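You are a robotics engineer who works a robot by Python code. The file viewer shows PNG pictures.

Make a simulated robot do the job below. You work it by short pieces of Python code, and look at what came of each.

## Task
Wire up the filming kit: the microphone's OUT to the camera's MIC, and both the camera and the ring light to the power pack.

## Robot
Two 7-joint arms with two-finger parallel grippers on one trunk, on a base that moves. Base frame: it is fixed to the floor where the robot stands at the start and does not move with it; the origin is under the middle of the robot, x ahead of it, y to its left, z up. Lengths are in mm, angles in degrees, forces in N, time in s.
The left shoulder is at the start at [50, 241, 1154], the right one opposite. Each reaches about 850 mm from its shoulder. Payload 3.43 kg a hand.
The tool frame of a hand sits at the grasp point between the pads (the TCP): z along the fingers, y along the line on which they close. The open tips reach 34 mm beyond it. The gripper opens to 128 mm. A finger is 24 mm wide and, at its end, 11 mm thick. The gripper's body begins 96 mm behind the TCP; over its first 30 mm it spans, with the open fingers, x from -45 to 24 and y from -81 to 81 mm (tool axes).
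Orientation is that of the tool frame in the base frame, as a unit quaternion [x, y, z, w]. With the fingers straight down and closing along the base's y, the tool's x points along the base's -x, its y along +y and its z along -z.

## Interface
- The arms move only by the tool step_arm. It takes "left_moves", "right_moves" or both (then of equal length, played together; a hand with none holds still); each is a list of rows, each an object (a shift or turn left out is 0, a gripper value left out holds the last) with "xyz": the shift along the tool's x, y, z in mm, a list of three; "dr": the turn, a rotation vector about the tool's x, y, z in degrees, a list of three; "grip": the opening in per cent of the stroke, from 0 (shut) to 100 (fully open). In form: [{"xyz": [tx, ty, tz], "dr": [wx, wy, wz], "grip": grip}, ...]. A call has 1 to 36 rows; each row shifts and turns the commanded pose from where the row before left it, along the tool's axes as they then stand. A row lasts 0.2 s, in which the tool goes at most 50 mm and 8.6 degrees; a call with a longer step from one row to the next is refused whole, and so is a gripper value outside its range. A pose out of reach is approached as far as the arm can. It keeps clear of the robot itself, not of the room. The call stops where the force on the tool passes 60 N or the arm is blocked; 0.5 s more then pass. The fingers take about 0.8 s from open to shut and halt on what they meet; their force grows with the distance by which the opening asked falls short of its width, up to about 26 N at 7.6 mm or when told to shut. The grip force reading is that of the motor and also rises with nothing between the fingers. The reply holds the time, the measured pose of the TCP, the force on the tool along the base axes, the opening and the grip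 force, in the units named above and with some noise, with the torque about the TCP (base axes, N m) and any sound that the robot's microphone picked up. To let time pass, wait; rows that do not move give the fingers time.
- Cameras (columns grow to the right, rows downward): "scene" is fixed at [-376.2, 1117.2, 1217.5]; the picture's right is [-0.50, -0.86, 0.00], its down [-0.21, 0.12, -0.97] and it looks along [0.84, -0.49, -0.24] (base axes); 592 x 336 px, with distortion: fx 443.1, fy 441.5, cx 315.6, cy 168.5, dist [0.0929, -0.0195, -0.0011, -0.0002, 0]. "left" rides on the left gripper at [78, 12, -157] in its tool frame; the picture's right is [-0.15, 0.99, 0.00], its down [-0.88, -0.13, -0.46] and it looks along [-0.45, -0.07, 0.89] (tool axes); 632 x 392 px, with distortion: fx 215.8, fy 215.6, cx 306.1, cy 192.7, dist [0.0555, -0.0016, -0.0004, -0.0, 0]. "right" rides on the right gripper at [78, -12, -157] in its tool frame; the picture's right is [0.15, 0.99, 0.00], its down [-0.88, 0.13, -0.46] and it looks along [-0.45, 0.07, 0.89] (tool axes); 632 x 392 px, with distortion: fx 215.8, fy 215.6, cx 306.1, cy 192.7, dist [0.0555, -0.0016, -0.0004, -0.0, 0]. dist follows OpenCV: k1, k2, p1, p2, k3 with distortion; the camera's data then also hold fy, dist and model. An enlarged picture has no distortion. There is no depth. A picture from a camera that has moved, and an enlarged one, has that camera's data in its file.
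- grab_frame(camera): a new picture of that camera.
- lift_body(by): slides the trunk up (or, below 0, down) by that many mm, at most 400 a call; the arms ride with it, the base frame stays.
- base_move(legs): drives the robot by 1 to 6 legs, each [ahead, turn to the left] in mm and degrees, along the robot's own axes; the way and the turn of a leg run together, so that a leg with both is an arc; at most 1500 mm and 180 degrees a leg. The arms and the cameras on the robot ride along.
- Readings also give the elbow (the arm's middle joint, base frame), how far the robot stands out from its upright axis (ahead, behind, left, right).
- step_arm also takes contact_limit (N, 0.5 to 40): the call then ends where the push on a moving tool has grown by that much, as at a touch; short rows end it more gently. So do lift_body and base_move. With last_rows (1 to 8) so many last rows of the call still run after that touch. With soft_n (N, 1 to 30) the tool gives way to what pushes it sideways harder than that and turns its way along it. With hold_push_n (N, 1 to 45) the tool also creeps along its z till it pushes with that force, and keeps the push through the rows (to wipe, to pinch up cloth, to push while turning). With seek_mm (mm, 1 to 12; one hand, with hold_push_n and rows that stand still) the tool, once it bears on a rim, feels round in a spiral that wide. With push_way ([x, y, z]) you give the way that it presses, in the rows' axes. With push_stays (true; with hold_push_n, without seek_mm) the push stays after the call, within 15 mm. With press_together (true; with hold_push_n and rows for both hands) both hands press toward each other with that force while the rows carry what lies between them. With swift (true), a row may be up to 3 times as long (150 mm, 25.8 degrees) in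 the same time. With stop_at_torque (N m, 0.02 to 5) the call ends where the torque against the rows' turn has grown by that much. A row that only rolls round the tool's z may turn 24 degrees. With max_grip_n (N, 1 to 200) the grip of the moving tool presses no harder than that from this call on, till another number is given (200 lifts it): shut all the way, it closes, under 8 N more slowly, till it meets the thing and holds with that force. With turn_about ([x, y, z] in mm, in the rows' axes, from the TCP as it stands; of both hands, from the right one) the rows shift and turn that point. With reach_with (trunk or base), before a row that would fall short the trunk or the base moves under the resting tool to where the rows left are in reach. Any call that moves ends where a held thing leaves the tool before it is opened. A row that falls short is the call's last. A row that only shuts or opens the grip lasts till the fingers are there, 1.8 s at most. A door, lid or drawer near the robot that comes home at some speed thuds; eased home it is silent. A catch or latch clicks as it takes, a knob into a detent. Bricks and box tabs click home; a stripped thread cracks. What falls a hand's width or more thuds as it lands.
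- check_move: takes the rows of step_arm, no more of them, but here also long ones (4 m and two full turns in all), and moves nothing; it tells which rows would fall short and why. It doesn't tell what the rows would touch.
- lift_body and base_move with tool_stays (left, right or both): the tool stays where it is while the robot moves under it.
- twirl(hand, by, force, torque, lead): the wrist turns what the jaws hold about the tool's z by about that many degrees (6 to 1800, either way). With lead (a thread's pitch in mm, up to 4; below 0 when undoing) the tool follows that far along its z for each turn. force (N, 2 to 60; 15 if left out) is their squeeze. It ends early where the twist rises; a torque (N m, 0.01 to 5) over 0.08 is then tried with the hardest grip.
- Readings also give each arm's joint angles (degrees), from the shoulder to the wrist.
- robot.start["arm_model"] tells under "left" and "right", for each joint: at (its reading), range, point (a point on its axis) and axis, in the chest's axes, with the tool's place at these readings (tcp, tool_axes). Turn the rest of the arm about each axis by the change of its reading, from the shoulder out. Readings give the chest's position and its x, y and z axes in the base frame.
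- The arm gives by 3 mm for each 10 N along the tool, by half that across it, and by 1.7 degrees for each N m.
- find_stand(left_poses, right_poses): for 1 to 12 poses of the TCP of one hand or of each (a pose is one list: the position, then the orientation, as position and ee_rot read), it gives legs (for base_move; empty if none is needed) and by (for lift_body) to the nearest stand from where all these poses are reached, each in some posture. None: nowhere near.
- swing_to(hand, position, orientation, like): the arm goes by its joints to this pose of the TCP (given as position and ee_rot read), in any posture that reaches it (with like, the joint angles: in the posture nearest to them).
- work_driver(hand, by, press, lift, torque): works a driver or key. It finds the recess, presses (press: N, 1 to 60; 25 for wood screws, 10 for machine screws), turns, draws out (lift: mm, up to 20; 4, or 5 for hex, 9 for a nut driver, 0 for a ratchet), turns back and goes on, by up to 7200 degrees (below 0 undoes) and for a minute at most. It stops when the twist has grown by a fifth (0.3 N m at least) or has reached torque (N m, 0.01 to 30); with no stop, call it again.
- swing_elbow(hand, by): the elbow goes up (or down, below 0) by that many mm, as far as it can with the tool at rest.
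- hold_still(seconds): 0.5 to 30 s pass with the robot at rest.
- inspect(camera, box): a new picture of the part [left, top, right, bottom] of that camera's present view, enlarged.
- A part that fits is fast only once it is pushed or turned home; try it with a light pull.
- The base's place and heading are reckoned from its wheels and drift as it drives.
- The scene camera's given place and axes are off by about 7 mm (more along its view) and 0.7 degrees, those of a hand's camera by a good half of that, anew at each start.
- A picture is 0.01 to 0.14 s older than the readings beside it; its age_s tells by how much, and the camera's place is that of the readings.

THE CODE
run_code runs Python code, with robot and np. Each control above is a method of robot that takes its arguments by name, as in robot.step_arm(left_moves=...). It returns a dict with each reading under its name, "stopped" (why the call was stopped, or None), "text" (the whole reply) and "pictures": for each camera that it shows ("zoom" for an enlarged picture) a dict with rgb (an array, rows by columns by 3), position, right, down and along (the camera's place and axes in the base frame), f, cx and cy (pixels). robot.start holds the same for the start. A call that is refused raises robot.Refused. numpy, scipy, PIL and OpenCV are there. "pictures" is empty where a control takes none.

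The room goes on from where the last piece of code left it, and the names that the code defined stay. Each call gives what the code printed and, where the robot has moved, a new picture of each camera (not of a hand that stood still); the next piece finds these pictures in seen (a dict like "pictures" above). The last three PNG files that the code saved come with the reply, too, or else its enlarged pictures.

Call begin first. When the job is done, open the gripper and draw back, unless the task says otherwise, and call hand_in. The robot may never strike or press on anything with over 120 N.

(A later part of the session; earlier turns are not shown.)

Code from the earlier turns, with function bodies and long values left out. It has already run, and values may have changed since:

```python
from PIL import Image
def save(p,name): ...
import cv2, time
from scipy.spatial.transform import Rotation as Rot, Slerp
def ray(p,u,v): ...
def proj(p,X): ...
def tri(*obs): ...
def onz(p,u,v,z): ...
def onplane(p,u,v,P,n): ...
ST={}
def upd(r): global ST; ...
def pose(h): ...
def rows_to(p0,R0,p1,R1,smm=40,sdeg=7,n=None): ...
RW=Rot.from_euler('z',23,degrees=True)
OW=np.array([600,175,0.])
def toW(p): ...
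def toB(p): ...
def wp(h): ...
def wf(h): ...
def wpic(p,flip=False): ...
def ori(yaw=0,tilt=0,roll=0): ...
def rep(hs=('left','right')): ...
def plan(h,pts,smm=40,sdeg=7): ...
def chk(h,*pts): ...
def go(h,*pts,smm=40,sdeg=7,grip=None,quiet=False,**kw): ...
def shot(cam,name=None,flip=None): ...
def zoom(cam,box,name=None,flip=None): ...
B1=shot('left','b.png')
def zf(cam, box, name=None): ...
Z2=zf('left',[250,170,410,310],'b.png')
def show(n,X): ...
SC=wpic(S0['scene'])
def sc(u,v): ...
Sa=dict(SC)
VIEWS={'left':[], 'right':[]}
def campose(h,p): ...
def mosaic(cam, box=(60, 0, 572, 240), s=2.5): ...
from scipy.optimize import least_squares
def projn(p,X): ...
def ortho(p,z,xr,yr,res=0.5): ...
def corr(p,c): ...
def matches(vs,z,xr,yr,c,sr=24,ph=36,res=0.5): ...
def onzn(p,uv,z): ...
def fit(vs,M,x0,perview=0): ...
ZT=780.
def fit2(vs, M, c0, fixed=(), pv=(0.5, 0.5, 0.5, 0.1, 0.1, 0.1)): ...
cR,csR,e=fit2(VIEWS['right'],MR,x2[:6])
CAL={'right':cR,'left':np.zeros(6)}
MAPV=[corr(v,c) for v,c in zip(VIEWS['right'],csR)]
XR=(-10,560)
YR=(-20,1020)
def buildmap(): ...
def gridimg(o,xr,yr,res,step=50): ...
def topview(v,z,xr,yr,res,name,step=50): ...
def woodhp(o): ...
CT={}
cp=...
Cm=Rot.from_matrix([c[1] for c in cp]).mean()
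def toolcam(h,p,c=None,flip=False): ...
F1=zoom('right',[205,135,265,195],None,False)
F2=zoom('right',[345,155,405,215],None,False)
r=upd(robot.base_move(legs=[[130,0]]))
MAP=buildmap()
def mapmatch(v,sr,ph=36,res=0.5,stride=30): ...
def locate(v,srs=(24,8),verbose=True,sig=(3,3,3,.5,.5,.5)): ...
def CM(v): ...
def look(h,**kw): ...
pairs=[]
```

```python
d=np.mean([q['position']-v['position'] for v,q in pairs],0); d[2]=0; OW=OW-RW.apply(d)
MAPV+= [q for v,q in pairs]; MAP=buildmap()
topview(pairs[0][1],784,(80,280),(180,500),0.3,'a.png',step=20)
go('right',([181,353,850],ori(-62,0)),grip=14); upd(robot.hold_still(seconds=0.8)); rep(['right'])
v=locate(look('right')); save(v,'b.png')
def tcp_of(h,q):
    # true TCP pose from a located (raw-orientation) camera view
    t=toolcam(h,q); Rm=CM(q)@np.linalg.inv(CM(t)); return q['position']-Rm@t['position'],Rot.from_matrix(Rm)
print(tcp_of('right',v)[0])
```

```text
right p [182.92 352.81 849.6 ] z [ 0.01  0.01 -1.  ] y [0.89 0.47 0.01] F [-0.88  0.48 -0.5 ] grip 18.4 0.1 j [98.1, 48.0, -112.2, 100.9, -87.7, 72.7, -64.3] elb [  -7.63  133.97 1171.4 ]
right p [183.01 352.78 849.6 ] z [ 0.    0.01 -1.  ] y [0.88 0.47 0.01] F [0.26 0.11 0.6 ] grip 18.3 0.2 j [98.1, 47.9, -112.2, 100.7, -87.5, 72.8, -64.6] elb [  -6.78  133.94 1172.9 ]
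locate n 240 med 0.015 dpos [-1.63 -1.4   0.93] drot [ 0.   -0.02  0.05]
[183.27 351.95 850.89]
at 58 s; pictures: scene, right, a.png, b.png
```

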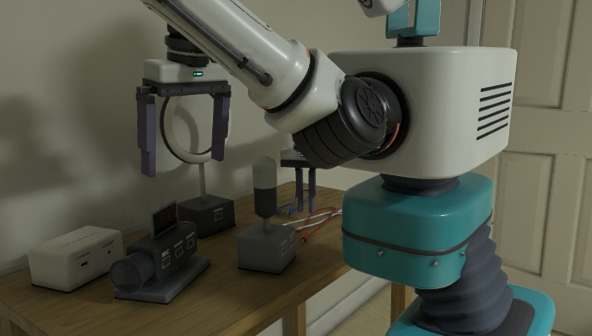

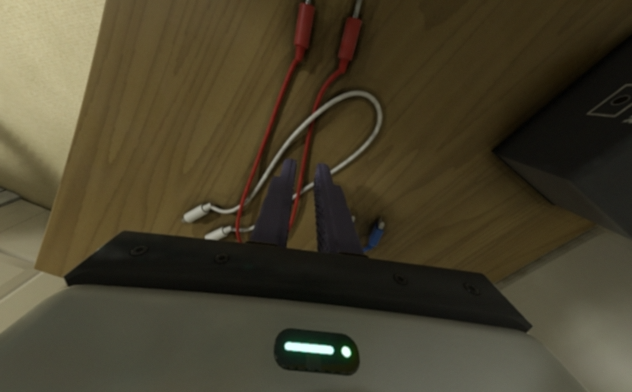

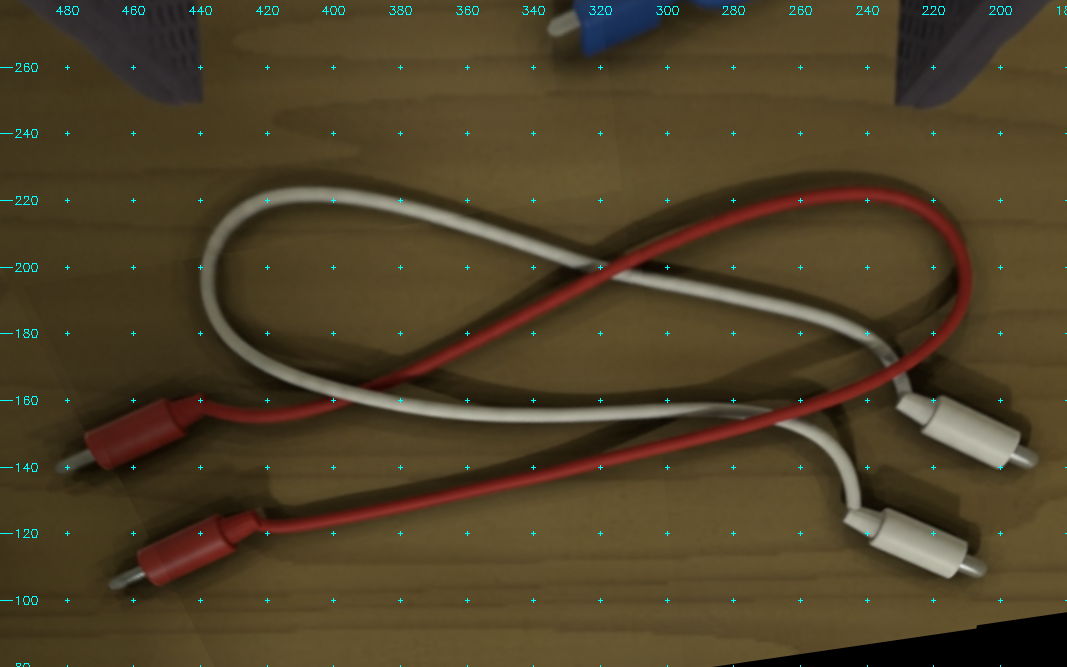

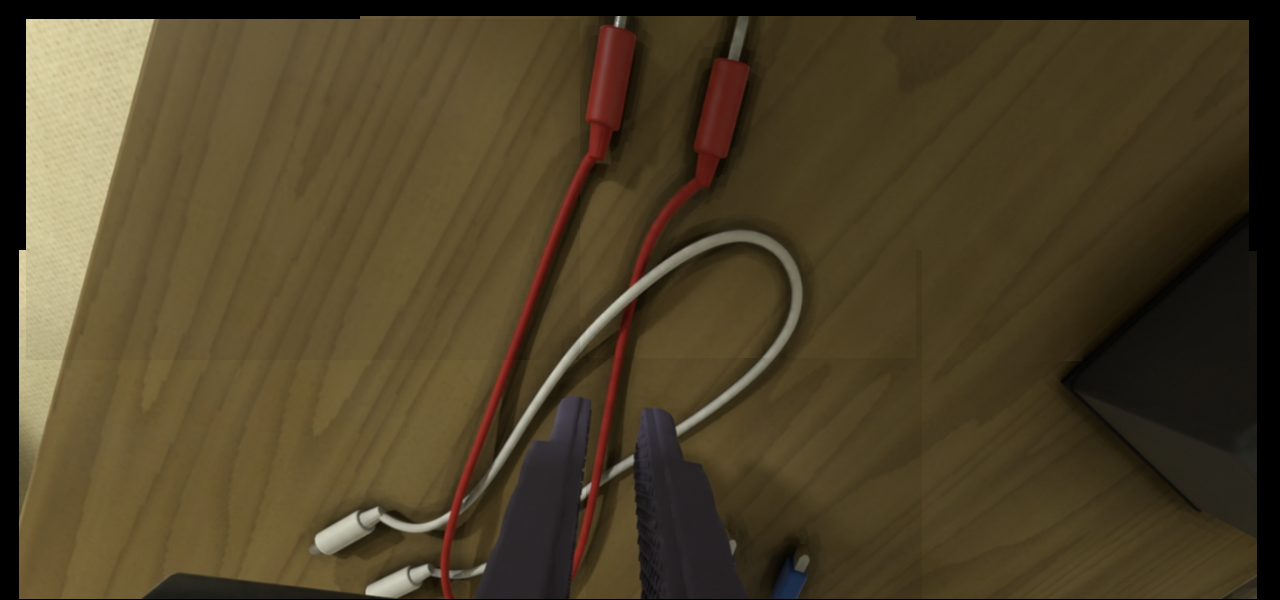

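```python
def rel(h,d,smm=20,**kw):
    p,R=wp(h); return go(h,(p+np.array(d,float),R),smm=smm,**kw)
def grip(h,g,n=1,**kw):
    r=upd(robot.step_arm(**{h+'_moves':[{'grip':g}]+[{'xyz':[0,0,0]}]*n},**kw)); print(h,'grip',ST[h+'_grip_width'],ST[h+'_grip_force'],r['stopped']); return r
def settle(t=0.6): return upd(robot.hold_still(seconds=t))
rel('right',[-2,1,-25]); rel('right',[0,0,-10.5],smm=3,contact_limit=4)
grip('right',0,3)
zoom('right',[230,80,390,240],'a.png',False)
rel('right',[5,-20,40]); rel('right',[5,-30,70]); settle()
save(look('right'),'b.png')
```

```text
right p [181.21 355.17 825.7 ] z [ 0.  0. -1.] y [0.88 0.47 0.  ] F [-0.45 -0.03  0.3 ] grip 18.3 0.0 j [95.2, 47.0, -113.0, 99.9, -89.7, 70.2, -63.8] elb [  -3.25  134.83 1161.  ]
STOPPED stopped in row 4 (right hand): the force on the tool changed by as much as was asked; the commanded pose now lies on the row's line, as far along as the tool got
NOTE ["stopped in row 4 (right hand): the force on the tool changed by as much as was asked; the commanded pose now lies on the row's line, as far along as the tool got"]
right p [179.08 354.01 817.6 ] z [ 0.  0. -1.] y [0.88 0.47 0.  ] F [ 0.2 -0.3  1.6] grip 18.3 0.1 j [94.3, 47.1, -113.2, 99.8, -90.4, 69.5, -63.7] elb [  -2.09  137.81 1158.7 ]
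right grip 3.2 26.2 None
right p [185.49 331.74 857.2 ] z [-0.    0.01 -1.  ] y [0.88 0.47 0.  ] F [0.31 0.74 0.6 ] grip 3.3 25.9 j [98.3, 50.7, -111.1, 100.2, -87.1, 74.4, -67.8] elb [ -15.55  125.06 1169.4 ]
right p [187.08 305.53 926.7 ] z [-0.    0.01 -1.  ] y [0.88 0.47 0.  ] F [-0.73 -0.45  0.4 ] grip 3.3 25.9 j [104.9, 55.2, -107.2, 99.9, -82.3, 83.6, -72.8] elb [ -39.77  106.12 1192.4 ]
at 65 s; pictures: scene, right, a.png, b.png
```

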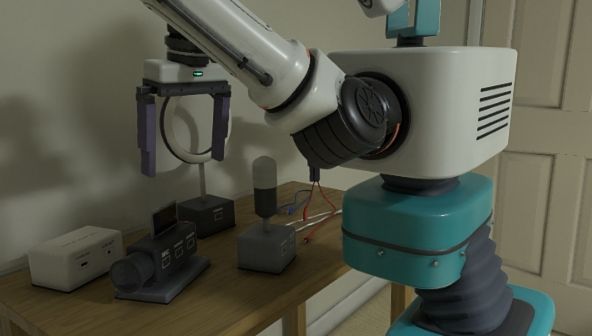

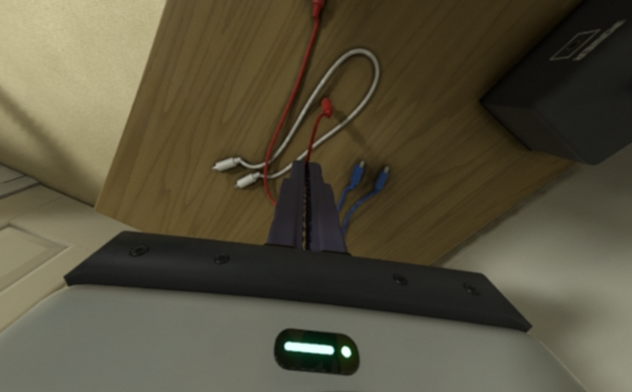

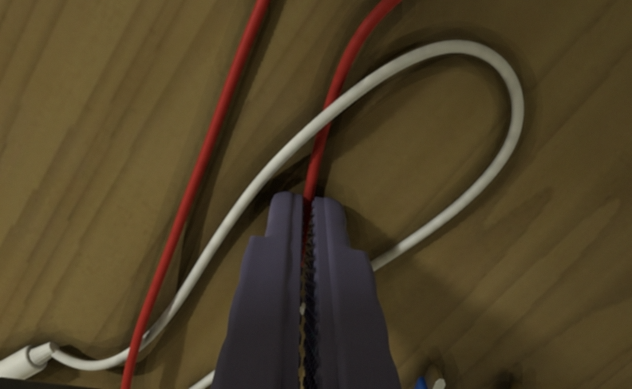

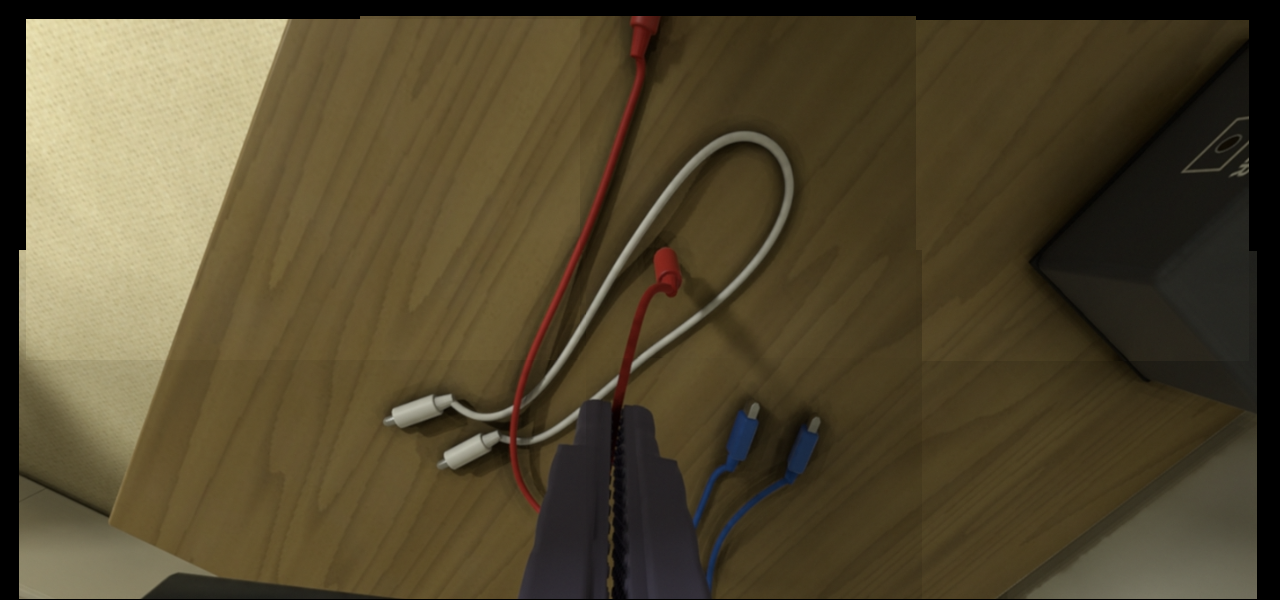

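```python
go('right',([187,305,955],None),([165,415,955],ori(-70,0)),smm=15); settle(1)
save(look('right'),'a.png')
go('right',([165,415,925],None),([172,392,880],None),([180,360,840],None),([181,353,826],None),smm=10); settle()
save(look('right'),'b.png')
```

```text
right p [166.68 412.83 955.6 ] z [-0.  0. -1.] y [ 0.94  0.35 -0.  ] F [ 0.05 -0.13 -0.6 ] grip 3.3 26.0 j [107.8, 41.6, -105.3, 103.6, -77.8, 83.7, -48.6] elb [  10.2   159.86 1217.6 ]
right p [182.03 354.82 824.2 ] z [-0.  0. -1.] y [ 0.94  0.35 -0.  ] F [ 0.2   0.46 -0.2 ] grip 3.3 26.7 j [96.3, 46.7, -113.9, 99.7, -88.7, 70.3, -56.5] elb [  -2.72  137.86 1160.2 ]
at 75 s; pictures: scene, right, a.png, b.png
```

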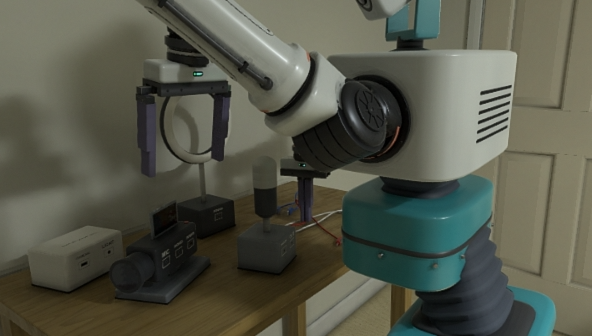

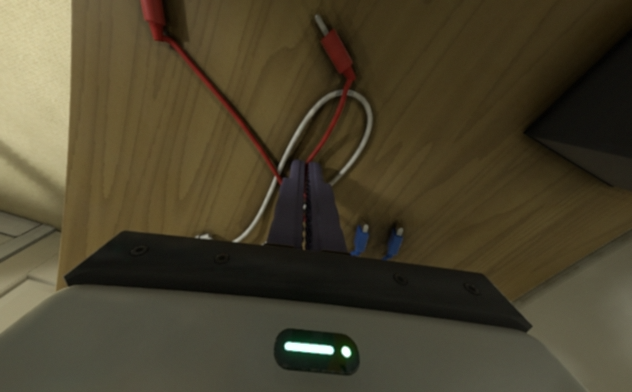

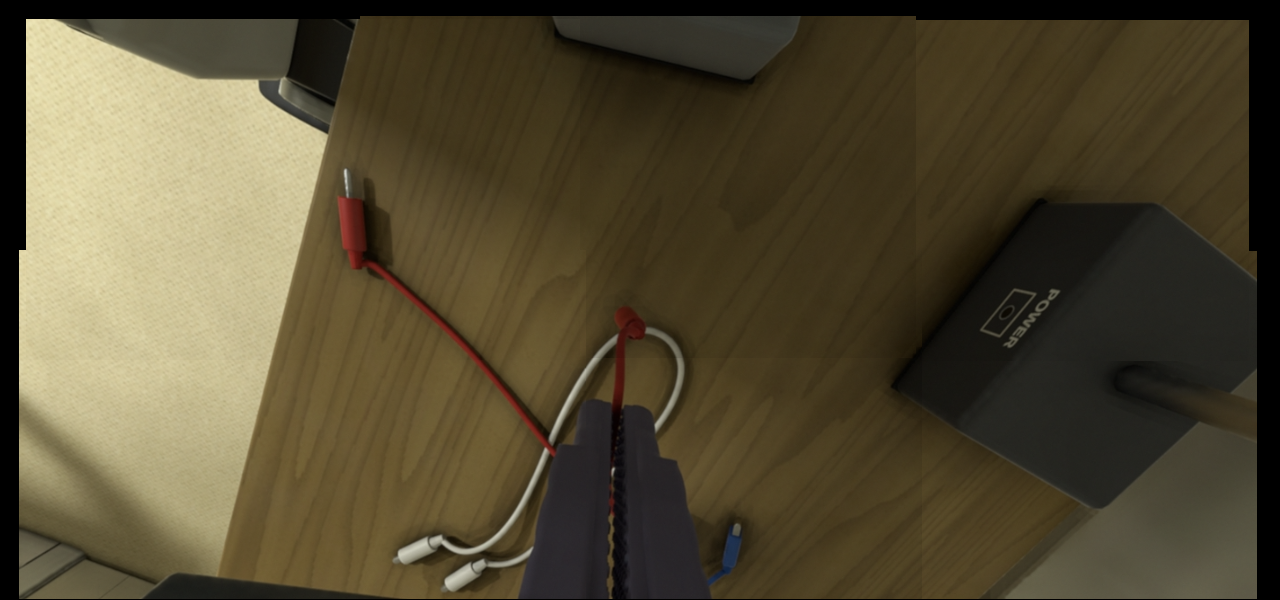

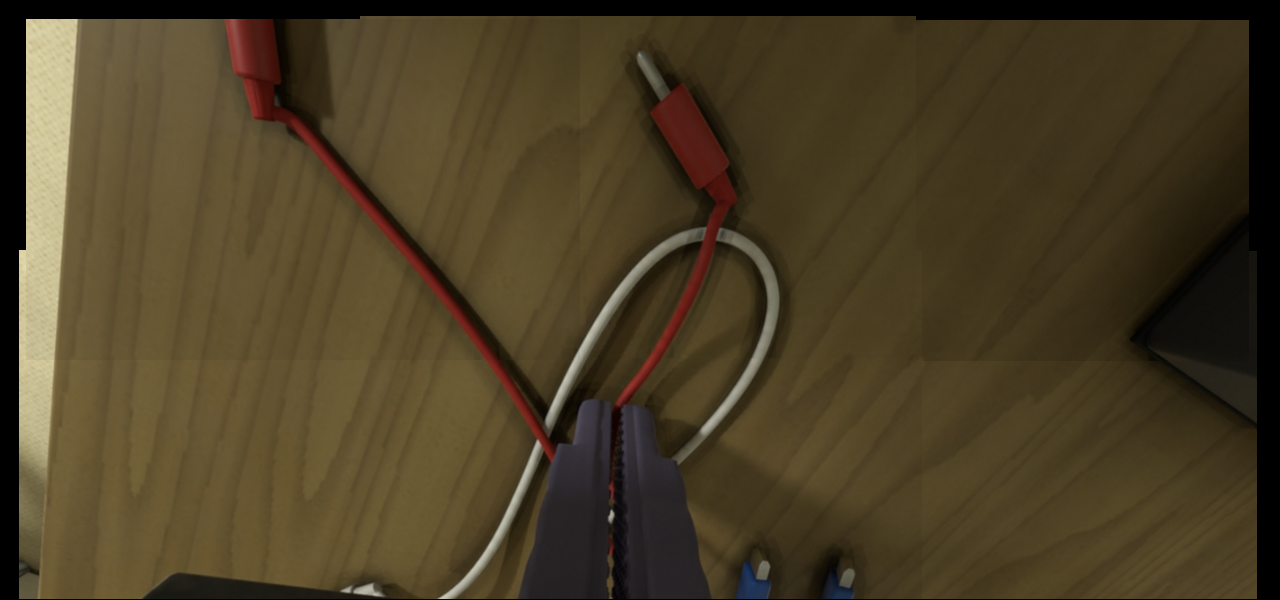

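```python
grip('right',14,2); rel('right',[0,0,40],smm=10)
go('right',([170,340,940],ori(0,5)),grip=100); settle()
v=locate(look('right')); V1=v; topview(v,786,(-10,300),(160,620),0.45,'a.png')
```

```text
right grip 18.4 0.1 None
right p [182.58 354.05 866.9 ] z [-0.  0. -1.] y [ 0.94  0.35 -0.  ] F [-0.07  0.35 -0.4 ] grip 18.4 0.0 j [99.7, 47.8, -111.8, 100.9, -86.1, 74.4, -56.9] elb [  -5.38  135.95 1184.4 ]
right p [170.91 339.12 940.1 ] z [ 0.09 -0.   -1.  ] y [ 0.  1. -0.] F [-0.    0.76 -0.2 ] grip 127.9 0.1 j [106.4, 55.0, -106.6, 109.9, -86.6, 81.3, -124.0] elb [ -39.28  106.78 1206.6 ]
locate n 363 med 0.019 dpos [-1.58 -1.16  0.17] drot [-0.08 -0.08  0.1 ]
at 80 s; pictures: scene, right, a.png
```

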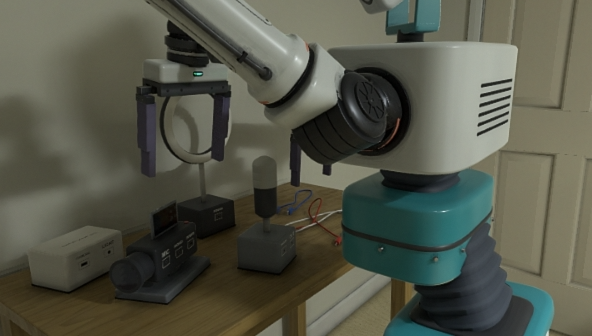

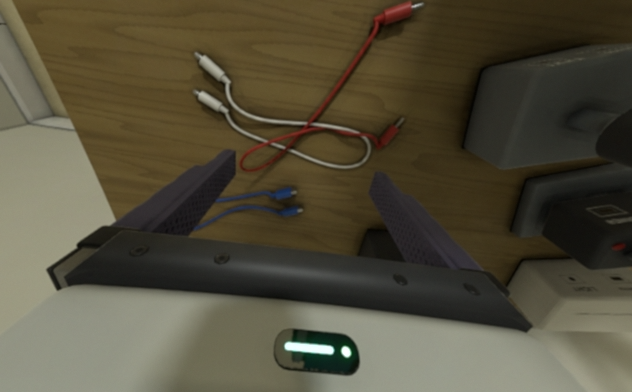

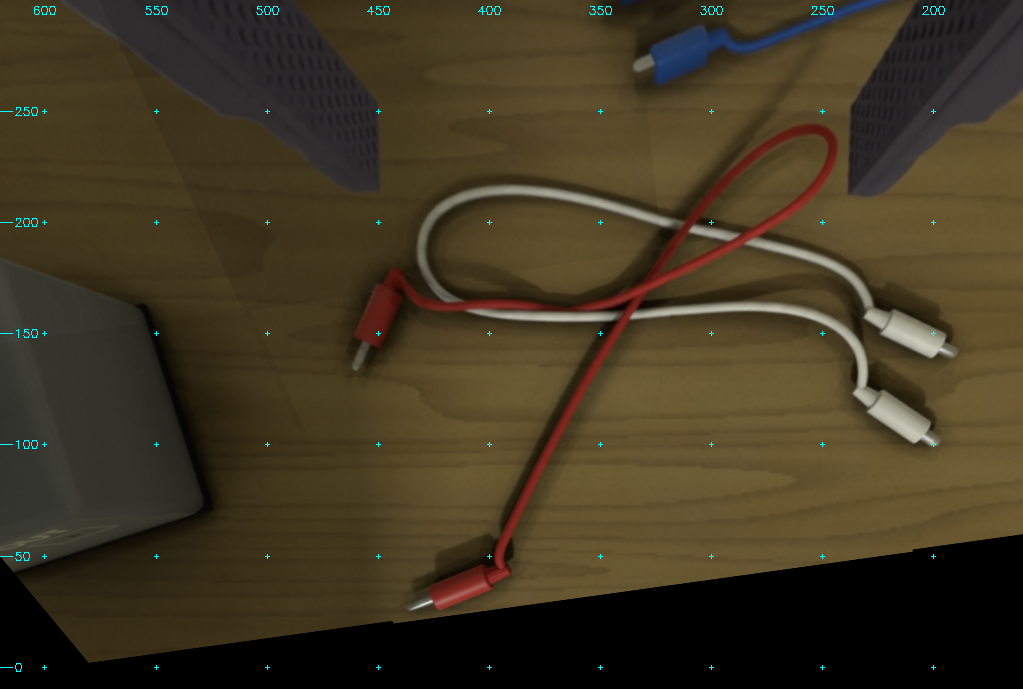

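```python
Lc=wpic(seen['left']) if 'left' in seen else None
L0=shot('left',None,False)
print('mic top',tri((SC,264,157),(L0,118,190)), 'B1',tri((SC,264,157),(B1,521,175)))
print('ring top',onplane(SC,195,79,[385,500,0],np.array([1,0,0.])),'ring bottom',onplane(SC,199,164,[385,500,0],np.array([1,0,0.])), onplane(SC,203,197,[385,500,0],np.array([1,0,0.])))
print('screen',tri((Sa,429,25),(Z2,405,57)),tri((Sa,361,60),(Z2,280,105)))
go('right',([150,100,1000],ori(-20,0)))
chk('left',([60,800,1130],ori(20,0)),([60,450,1130],ori(90,0)),([80,380,950],ori(100,0)),([35,413,815],ori(112,0)),([10,480,860],ori(60,0)),([22,545,855],ori(17,0)))
```

```text
mic top (array([  85.21,  601.85, 1023.12]), [0.5, 0.5]) B1 (array([  75.42,  613.06, 1026.21]), [1.2, 1.2])
ring top [ 385.    522.35 1168.07] ring bottom [385.   528.42 952.33] [385.   522.41 860.96]
screen (array([220.43, 722.17, 939.48]), [2.4, 2.4]) (array([190.18, 802.27, 938.66]), [1.5, 1.5])
right p [148.41 102.61 996.  ] z [ 0.    0.01 -1.  ] y [0.34 0.94 0.01] F [0.85 0.73 0.1 ] grip 127.9 0.0 j [111.9, 78.2, -102.3, 90.6, -84.9, 98.8, -145.9] elb [-144.54   47.93 1183.9 ]
left left hand would fall short: row 2, 3, 4, 5, 6, 7, 8, 9, 10, 11, 12 (row 2: joint 2 at its end (1 is at the shoulder); short by 23.0 mm and 4.0 degrees; another posture of the arm reaches the last pose; with reach_with the robot looks for a place from which the rows are in reach)
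at 82 s; pictures: scene, right
```

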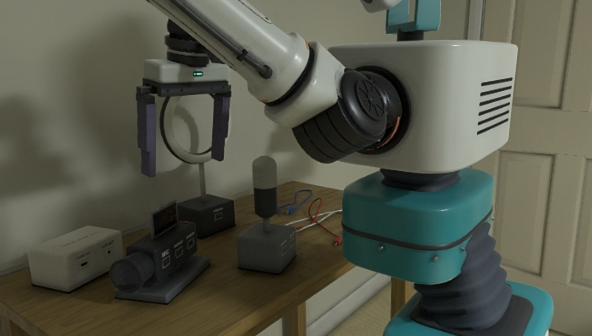

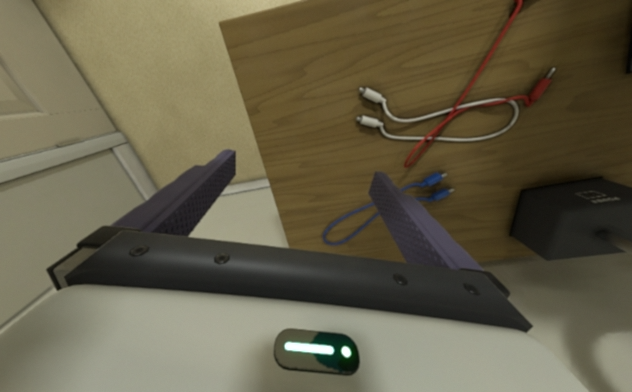

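```python
AM=robot.start['arm_model']
def chestW():
    A=np.array(ST['chest axes'],float).T
    return toW(ST['chest position']),RW.inv()*Rot.from_matrix(A)
def fk(h,q,ch=None):
    m=AM[h]; R=np.eye(3); t=np.zeros(3); pts=[]
    for i in range(7):
        a=np.array(m['axis'][i]);a=a/np.linalg.norm(a);p=np.array(m['point'][i]); pts.append(R@p+t)
        Ri=Rot.from_rotvec(a*np.radians(q[i]-m['at'][i])).as_matrix()
        t=R@(p-Ri@p)+t; R=R@Ri
    P=R@np.array(m['tcp'])+t; Rt=R@np.array(m['tool_axes']).T
    cp,cr=ch or chestW()
    return cr.apply(P)+cp, cr*Rot.from_matrix(Rt), cr.apply(np.array(pts))+cp
for h in('left','right'):
    P,R,pts=fk(h,ST[h+'_joint angles']); print(h,P-wp(h)[0],np.degrees((R.inv()*wp(h)[1]).magnitude()),pts[3])
def ik(h,P,R,q0,ch=None,w=0.02):
    rg=np.array(AM[h]['range']); q0=np.clip(q0,rg[:,0]+3,rg[:,1]-3); ch=ch or chestW()
    def f(q):
        p,r,_=fk(h,q,ch); return np.r_[p-P,np.degrees((r*R.inv()).as_rotvec())*3,(q-q0)*w]
    s=least_squares(f,q0,bounds=(rg[:,0]+2,rg[:,1]-2)); return s.x,np.linalg.norm(s.fun[:6])
rng=np.random.default_rng(0)
for P,R in [([78,805,1080],ori(0,10)),([35,413,815],ori(112,0)),([22,545,855],ori(17,0)),([285,860,855],ori(13,0))]:
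    print(P)
    for q0 in ([110,50,105,100,87,80,0],[110,50,-105,100,-87,80,0],[110,50,-105,100,87,80,0],[110,50,105,100,-87,80,0]):
        q,e=ik('left',np.array(P,float),R,np.array(q0,float)); print('  ',q,round(e,1),fk('left',q)[2][3])
```

```text
left [-0.69 -1.1  -0.42] 0.17528509034975787 [-143.1  1043.74 1347.05]
right [-0.89 -1.06  0.14] 0.06471473746858135 [-144.8    45.19 1183.1 ]
[78, 805, 1080]
   [161.73 -21.   145.   118.06  50.82  72.   121.93] 71.8 [-139.57  727.2  1429.67]
   [ 116.52   54.71  -87.61  122.66  -73.15   97.74 -112.66] 0.0 [ -84.98 1071.19 1244.06]
   [ 163.88   37.42 -145.    122.66  129.65  -64.57   49.69] 0.0 [-171.11 1005.85 1394.75]
   [  94.67  -21.    145.    142.   -162.    113.     39.36] 297.9 [  46.52  733.8  1163.7 ]
[35, 413, 815]
   [168.   145.   127.01 136.29  10.87 -46.27 170.  ] 239.2 [-299.45  986.69  896.35]
   [  84.53  -21.   -105.11   74.01  -91.36   75.99   25.81] 0.0 [  34.4   704.65 1124.08]
   [  84.69  -21.   -105.25   74.06  -91.17   75.82   25.82] 0.1 [  34.48  704.66 1124.78]
   [ 65.68 -21.   145.     4.    72.41  94.84 -58.41] 216.0 [  13.38  732.59 1020.36]
[22, 545, 855]
   [ 79.03 -21.   145.    26.77  66.55 103.43 170.  ] 226.8 [  37.67  733.47 1084.2 ]
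   [  93.99    3.06 -105.45  106.96  -90.59   74.29  -61.6 ] 0.0 [  59.36  832.   1172.45]
   [ 132.85  -21.   -136.35  106.96  140.76  -31.39   94.16] 0.0 [ -28.06  707.58 1338.98]
   [  73.23  -21.    145.      4.     57.32  110.9  -144.75] 190.4 [  28.95  733.15 1055.77]
[285, 860, 855]
   [104.48 -21.   135.1   63.08  56.75  63.31 162.52] 0.1 [  41.22  736.09 1216.04]
   [  89.92   32.14 -103.36   63.1   -83.92   78.04 -138.71] 0.0 [  16.62  981.72 1151.11]
   [ 104.9    24.57 -136.16   63.11  123.29  -63.25   35.71] 0.0 [  26.67  949.89 1216.15]
   [ 108.05  -17.    145.     63.11 -133.75  -59.03  -13.62] 0.0 [  42.04  754.38 1233.44]
at 82 s; pictures: none, as the robot has not moved
```

```python
qa=np.array(ST['left_joint angles'])
for P,R in [([78,805,1080],ori(0,10)),([60,1000,1100],ori(20,0)),([60,1100,1080],ori(30,0))]:
    P=np.array(P,float)
    q1,e1=ik('left',P,R,qa); q2,e2=ik('left',P,R,np.array([110,60,-90,115,-75,95,-110.]))
    print(P,q1,e1,q2,e2)
    for s in np.linspace(0,1,7):
        p,r,pts=fk('left',q1+(q2-q1)*s); print('   ',p,pts[3])
```

```text
[  78.  805. 1080.] [ -28.15  132.95   50.79  122.64  -60.09   75.68 -122.15] 0.0002768781972537407 [ 115.44   54.68  -86.37  122.65  -73.45   98.36 -112.49] 0.00095622132142009
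    [  78.  805. 1080.] [-142.33 1043.97 1346.35]
    [  71.11  908.7  1106.33] [-230.52 1088.55 1317.03]
    [  53.78  951.6  1095.22] [-273.38 1119.13 1249.06]
    [  55.19  933.2  1071.73] [-258.   1133.24 1179.78]
    [  67.24  877.95 1061.84] [-197.96 1129.56 1146.26]
    [  73.94  823.71 1066.38] [-127.02 1108.28 1168.54]
    [  78.  805. 1080.] [ -83.44 1071.15 1241.2 ]
[  60. 1000. 1100.] [ -19.61  109.45   40.74  105.79  -66.37  103.17 -133.46] 0.005580319934415715 [ 129.68   75.9  -101.72  105.81  -72.81  113.   -129.62] 0.014360342732700704
    [  60. 1000. 1100.] [-207.95 1113.26 1259.86]
    [  32.28 1040.38 1095.89] [-249.69 1123.39 1237.46]
    [  18.97 1051.35 1078.36] [-265.7  1130.36 1202.62]
    [  23.81 1039.28 1062.54] [-255.44 1133.75 1172.72]
    [  39.03 1017.06 1059.75] [-228.21 1133.36 1162.02]
    [  53.82  999.81 1072.84] [-199.59 1129.3  1176.79]
    [  60.    999.99 1099.99] [-185.97 1121.99 1213.32]
[  60. 1100. 1080.] [ -20.88  100.64   40.93   93.96  -78.12  108.64 -140.56] 0.007631235567981491 [ 137.66   81.96 -113.73   93.97  -81.84  113.   -139.73] 0.03252100165523274
    [  60. 1100. 1080.] [-222.39 1127.04 1216.24]
    [  36.64 1122.4  1073.13] [-246.85 1130.56 1203.56]
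    [  27.13 1126.77 1057.98] [-255.74 1132.97 1183.65]
    [  32.25 1117.7  1045.74] [-249.22 1134.02 1167.29]
    [  45.41 1103.99 1044.61] [-233.54 1133.68 1162.92]
    [  57.4  1095.56 1056.85] [-218.57 1132.07 1173.63]
    [  60.02 1099.99 1079.98] [-214.22 1129.48 1196.13]
at 82 s; pictures: none, as the robot has not moved
```

```python
def swing(h,P,R,like):
    r=upd(robot.swing_to(hand=h,position=[float(x) for x in toB(P)],orientation=[float(x) for x in (RW*R).as_quat()],like=[float(x) for x in like])); print(r['stopped']); rep([h]); return r
swing('left',[78,805,1080],ori(0,10),[115,55,-86,122,-73,98,-112])
chk('left',([80,800,1110],ori(20,0)),([80,450,1110],ori(90,0)),([80,420,950],ori(100,0)),([35,413,815],ori(112,0)),([10,480,860],ori(60,0)),([22,545,855],ori(17,0)))
```

```text
None
left p [  78.13  805.66 1080.  ] z [ 0.17 -0.   -0.98] y [-0.    1.   -0.01] F [-0.35 -0.83 -0.8 ] grip 127.8 0.1 j [111.6, 54.3, -81.7, 122.3, -74.3, 100.8, -111.7] elb [ -77.07 1068.6  1227.6 ]
left left hand would fall short: row 6, 7, 8 (row 6: the arm would meet the robot's body; short by 36.0 mm and 2.0 degrees; another posture of the arm reaches the last pose; with reach_with the robot looks for a place from which the rows are in reach)
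at 87 s; pictures: scene
```

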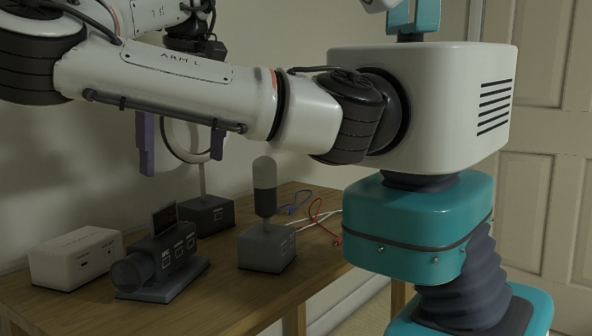

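```python
chk('left',([120,800,1110],ori(20,0)),([157,452,1110],ori(90,0)),([157,452,950],ori(120,0)),([157,452,815],ori(155,0)))
chk('left',([120,800,1110],ori(20,0)),([200,452,1110],ori(0,0)),([200,452,950],ori(-40,0)))
chk('left',([120,800,1110],ori(20,0)),([120,785,880],ori(23,0)),([120,785,1000],ori(23,0)),([290,860,1000],ori(13,0)),([290,860,855],ori(13,0)),([305,805,855],ori(13,0)))
```

```text
left left hand would fall short: row 4, 5 (row 4: the arm would meet the robot's body; short by 24.0 mm and 5.0 degrees; another posture of the arm reaches the last pose; with reach_with the robot looks for a place from which the rows are in reach)
left left hand would fall short: row 4, 5, 6 (row 4: the arm would meet the robot's body; short by 43.0 mm and 2.0 degrees; no clear posture reaches the last pose from here; it does with the base 100.0 mm ahead and 0.0 to the left; it does with the tool turned by [7.0, -13.0, 0.0] degrees about the base axes; with reach_with the robot looks for a place from which the rows are in reach)
left every row is in reach
at 87 s; pictures: scene
```

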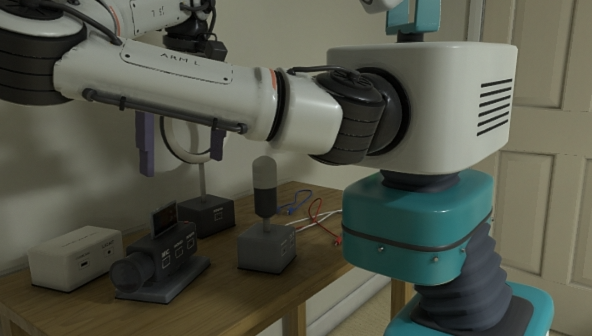

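```python
go('left',([60,810,1120],ori(10,5)))
go('right',([100,200,1080],ori(0,10)))
r=upd(robot.base_move(legs=[[-160,0]])); rep(); print(toW(ST['chest position']))
q=np.array(ST['right_joint angles']); q1=q.copy(); q1[5]=25; q2=q1.copy(); q2[4]+=180; q2[5]=-25; q2[6]+=180; q3=q2.copy(); q3[5]=-q[5]
for a in(q1,q2,q3): print(a,fk('right',a)[0])
```

```text
left p [  60.08  808.43 1121.5 ] z [ 0.09  0.02 -1.  ] y [-0.17  0.99  0.  ] F [-0.    0.76 -0.2 ] grip 127.8 0.1 j [119.7, 51.8, -83.4, 116.6, -64.3, 106.4, -103.2] elb [ -78.3  1064.67 1257.5 ]
right p [ 100.45  199.23 1082.7 ] z [ 0.18 -0.   -0.98] y [-0.  1. -0.] F [ 0.21  0.24 -0.2 ] grip 127.9 0.1 j [124.1, 81.0, -95.2, 114.6, -79.2, 105.4, -143.2] elb [-164.87   40.48 1191.6 ]
left p [-105.   804.2 1119.8] z [ 0.09  0.02 -1.  ] y [-0.17  0.99  0.  ] F [ 0.64 -0.27  0.3 ] grip 127.8 0.0 j [119.6, 51.8, -83.4, 116.6, -64.4, 106.4, -103.3] elb [-243.71 1058.62 1256.9 ]
right p [ -61.59  193.7  1080.9 ] z [ 0.17  0.   -0.98] y [-0.  1.  0.] F [ 0.29  0.42 -1.  ] grip 127.9 0.0 j [123.9, 80.7, -95.2, 114.1, -78.9, 105.5, -143.3] elb [-328.75   36.49 1190.  ]
[-456.24  576.11 1152.2 ]
[ 123.9   80.7  -95.2  114.1  -78.9   25.  -143.3] [  87.87  332.9  1306.8 ]
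[123.9  80.7 -95.2 114.1 101.1 -25.   36.7] [  87.81  333.08 1306.6 ]
[ 123.9   80.7  -95.2  114.1  101.1 -105.5   36.7] [ -62.47  193.69 1080.78]
at 91 s; pictures: scene, right, left
```

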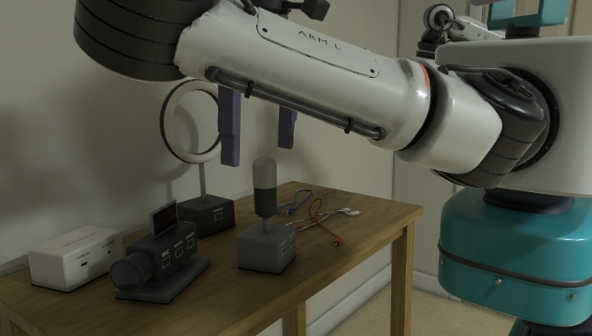

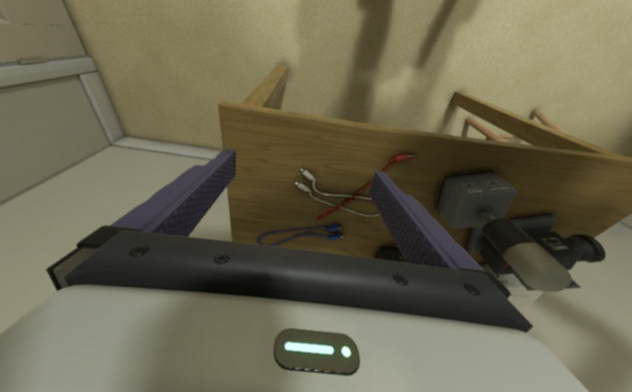

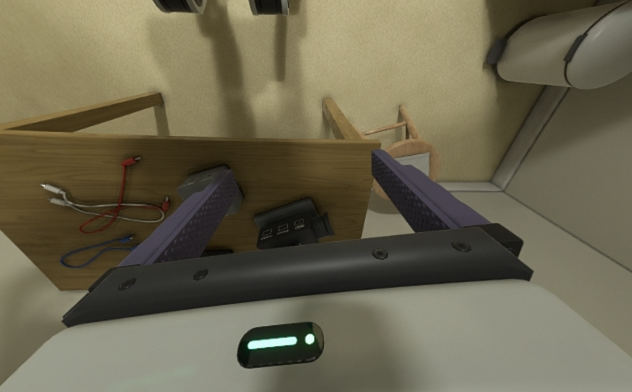

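```python
P=wpic(seen['right'])
print(onz(P,122,140,0),onz(P,92,62,0),onz(P,65,10,0))
for a in(q1,q2,q3):
    p,R,_=fk('right',a); swing('right',p,R,a)
```

```text
[ 541.12 -849.47    0.  ] [ 145.23 -836.2     0.  ] [ -34.52 -854.65    0.  ]
None
right p [  87.06  333.   1307.5 ] z [ 0.81  0.59 -0.03] y [-0.49  0.7   0.51] F [-0.2  -0.46 -0.9 ] grip 127.9 0.1 j [112.1, 81.0, -83.1, 114.5, -81.3, 26.3, -142.3] elb [-324.6    37.56 1186.4 ]
None
right p [  88.56  333.99 1312.2 ] z [ 0.8   0.59 -0.03] y [-0.5   0.7   0.52] F [ 0.09 -0.04  0.7 ] grip 127.9 0.0 j [114.1, 80.6, -84.8, 114.0, 99.9, -26.3, 37.0] elb [-325.03   37.85 1190.9 ]
None
right p [ -62.9  194.7 1086.2] z [ 0.17  0.   -0.98] y [-0.01  1.    0.  ] F [-0.09 -0.72  0.5 ] grip 127.9 0.1 j [113.6, 80.9, -84.0, 114.5, 100.0, -106.9, 37.0] elb [-324.1    38.76 1185.6 ]
at 101 s; pictures: scene, right
```

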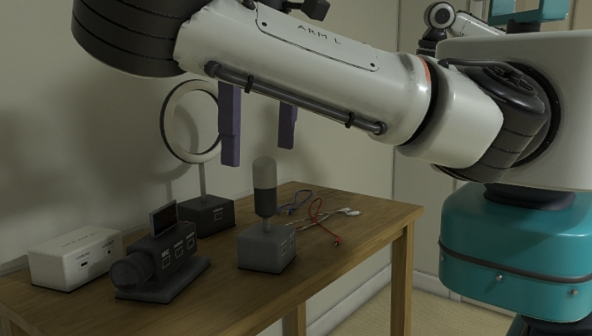

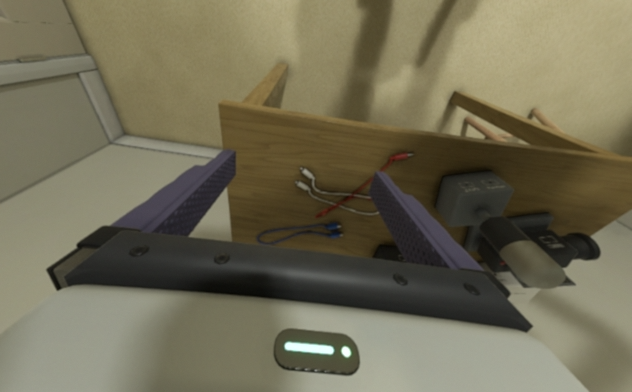

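```python
r=upd(robot.base_move(legs=[[0,-31],[185,0],[0,29]])); print(r['stopped'],ST['robot x, y, heading']); rep(); print(toW(ST['chest position']))
chk('left',([120,700,1110],ori(20,0)),([157,452,1110],ori(90,0)),([157,452,950],ori(120,0)),([157,452,815],ori(155,0)))
chk('left',([120,785,1110],ori(20,0)),([120,785,880],ori(23,0)),([120,785,1000],ori(23,0)),([290,860,1000],ori(13,0)),([290,860,855],ori(13,0)),([305,805,855],ori(13,0)))
chk('right',([60,350,950],ori(60,0)),([35,413,815],ori(112,0)),([10,480,860],ori(60,0)),([22,545,855],ori(17,0)))
chk('right',([150,205,950],ori(-60,0)),([150,205,815],ori(-114,0)),([250,400,900],ori(0,0)),([300,480,855],ori(20,10)))
```

```text
None [141.3, 509.9, 22.8]
left p [  64.29  699.85 1120.9 ] z [ 0.09  0.02 -1.  ] y [-0.13  0.99  0.01] F [-0.92 -0.37 -0.9 ] grip 127.8 0.0 j [118.5, 52.5, -83.9, 118.0, -65.5, 105.2, -103.1] elb [ -65.75  960.38 1264.5 ]
right p [  83.57   87.54 1085.7 ] z [ 0.17 -0.01 -0.98] y [0.04 1.   0.  ] F [ 0.13 -0.71  1.  ] grip 127.9 0.1 j [112.6, 81.3, -83.9, 114.9, 99.6, -106.2, 36.9] elb [-184.65  -59.11 1190.6 ]
[-295.12  486.31 1163.6 ]
left every row is in reach
left every row is in reach
right every row is in reach
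right every row is in reach
at 106 s; pictures: scene, right, left
```

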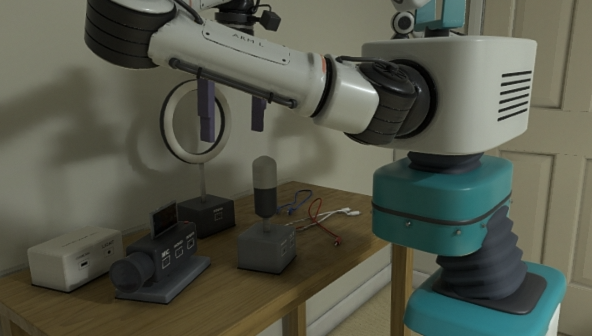

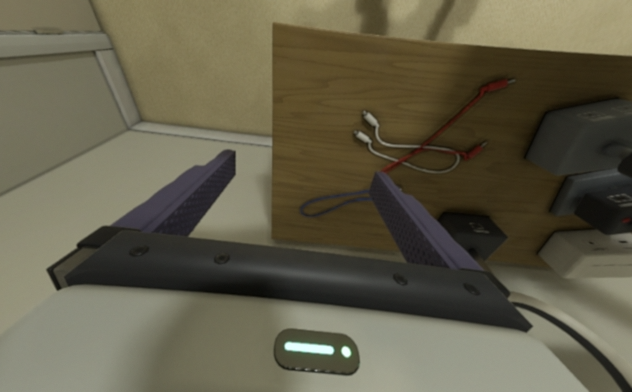

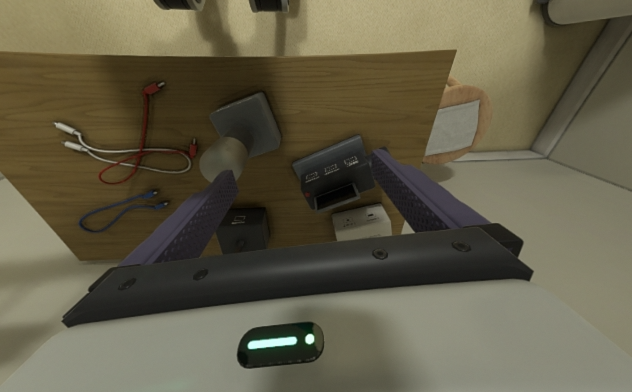

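```python
pairs=[]
for pos,o in [([120,250,940],ori(0,5)),([110,400,900],ori(60,10)),([200,380,930],ori(-30,10))]:
    go('right',(pos,o),quiet=True); settle()
    v=look('right'); q=locate(v,srs=(50,20,8),sig=(10,10,3,1.5,1.5,1.5)); pairs.append((v,q))
    D=Rot.from_matrix(CM(q)@CM(v).T); print('rot',np.degrees(D.as_rotvec()))
def reframe(pairs):
    global RW,OW
    yaw=np.mean([Rot.from_matrix(CM(q)@CM(v).T).as_rotvec()[2] for v,q in pairs]); D=Rot.from_rotvec([0,0,yaw])
    t=np.mean([q['position']-D.apply(v['position']) for v,q in pairs],0); t[2]=0
    # new = D old + t
    RW=RW*D.inv(); OW=OW-RW.apply(t); print('yaw',np.degrees(yaw),'t',t)
reframe(pairs); rep()
save(pairs[1][1],'a.png')
```

```text
locate n 341 med 0.016 dpos [1.31 2.26 0.36] drot [-0.02 -0.17  0.18]
rot [-0.04 -0.03 -0.24]
locate n 185 med 0.028 dpos [1.29 0.98 1.19] drot [ 0.01 -0.31  0.16]
rot [-0.06 -0.14 -0.31]
locate n 348 med 0.023 dpos [-0.24  1.34 -0.3 ] drot [ 0.   -0.09  0.2 ]
rot [ 0.04 -0.02 -0.21]
yaw -0.2566068707151646 t [-0.66  1.83  0.  ]
left p [  66.64  701.34 1120.9 ] z [ 0.09  0.02 -1.  ] y [-0.12  0.99  0.01] F [ 0.64  0.49 -0.5 ] grip 127.8 0.1 j [118.4, 52.5, -84.0, 118.2, -65.6, 105.1, -103.1] elb [ -61.27  961.91 1264.9 ]
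right p [202.8  379.96 929.4 ] z [ 0.15 -0.09 -0.98] y [0.5  0.87 0.  ] F [ 0.09 -0.04 -1.  ] grip 127.9 0.0 j [90.9, 26.3, -91.4, 95.8, 80.8, -90.2, 99.1] elb [  44.24  124.73 1169.  ]
at 115 s; pictures: scene, right, a.png
```

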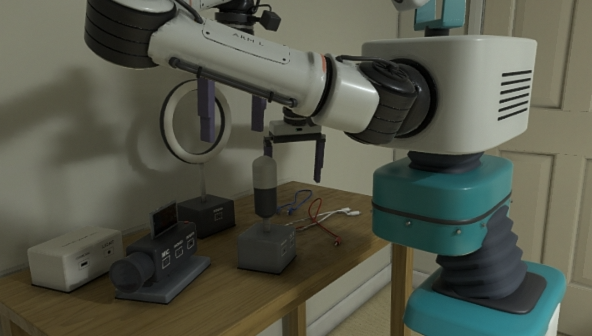

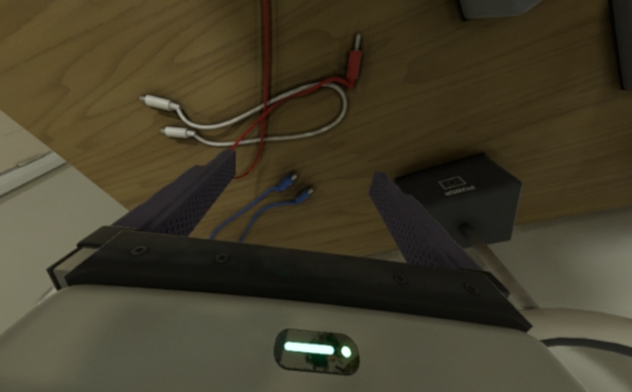

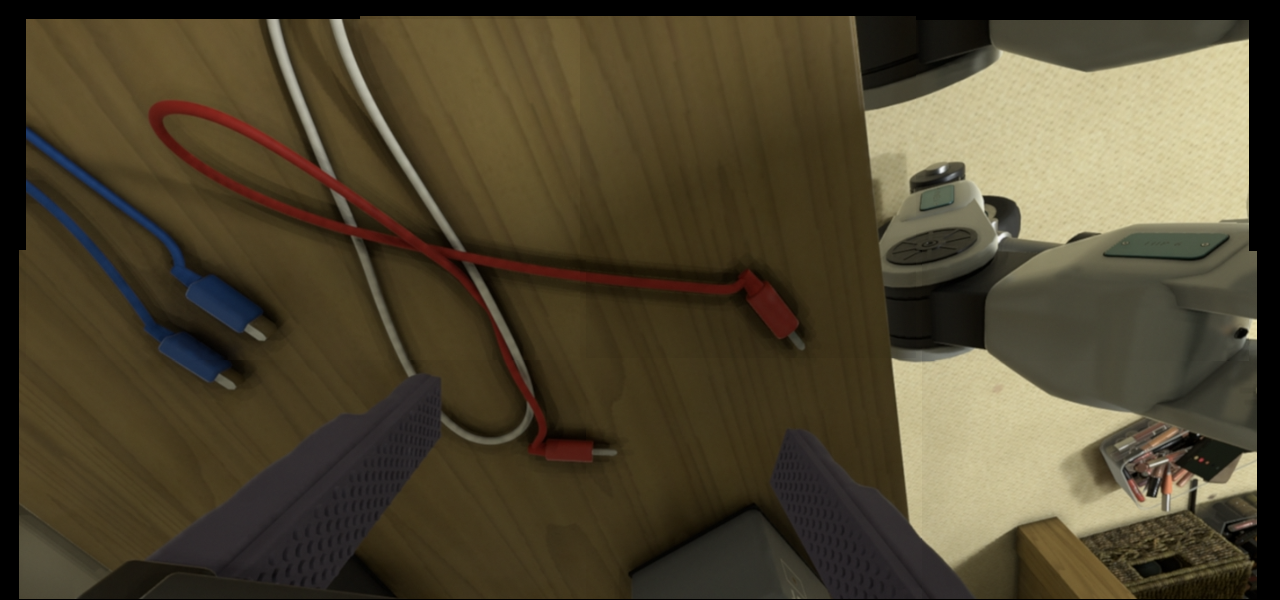

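```python
MAPV+=[q for v,q in pairs]; MAP=buildmap()
def rez(h,q,v0,X,half=20,name=None):
    # enlarged picture around world point X, given the pose of located view q; flipped upright
    raw=wpic(robot.grab_frame(camera=h)['pictures'][h]); raw.update({k:q[k] for k in('position','right','down','along')})
    u,w=proj(raw,X); hx=half*1.61
    box=[max(0,u-hx),max(0,w-half),min(632,u+hx),min(392,w+half)]
    z=zoom(h,box,None,False); z.update({k:q[k] for k in('position','right','down','along')})
    H,Wd=z['rgb'].shape[:2]
    z.update(rgb=np.ascontiguousarray(z['rgb'][::-1,::-1]),right=-z['right'],down=-z['down'],cx=Wd-1-z['cx'],cy=H-1-z['cy'])
    if name: save(z,name)
    return z
MZ=[]
for i,(pos,o) in enumerate([([50,420,930],ori(20,15)),([10,510,900],ori(10,20))]):
    go('right',(pos,o)); settle()
    v=look('right'); q=locate(v); MAPV.append(q)
    MZ.append(rez('right',q,v,[55,568,826],34,'ab'[i]+'.png'))
save(q,'c.png')
```

```text
right p [ 49.53 420.69 933.4 ] z [ 0.24  0.08 -0.97] y [-0.34  0.94 -0.01] F [ 0.03 -0.45 -0.6 ] grip 127.9 0.1 j [92.6, 30.9, -90.9, 132.3, 77.1, -86.9, 81.7] elb [  30.54  103.73 1170.1 ]
locate n 342 med 0.042 dpos [ 1.03 -0.47 -0.46] drot [-0.03 -0.03  0.01]
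right p [  9.97 511.49 902.7 ] z [ 0.34  0.06 -0.94] y [-0.18  0.98 -0.  ] F [ 0.53  0.21 -0.1 ] grip 127.9 0.0 j [89.5, 6.4, -95.6, 127.2, 67.4, -92.9, 110.7] elb [  63.51  230.08 1147.5 ]
locate n 219 med 0.04 dpos [ 2.51 -2.65  0.05] drot [-0.04 -0.03 -0.08]
at 119 s; pictures: scene, right, a.png, b.png, c.png
```

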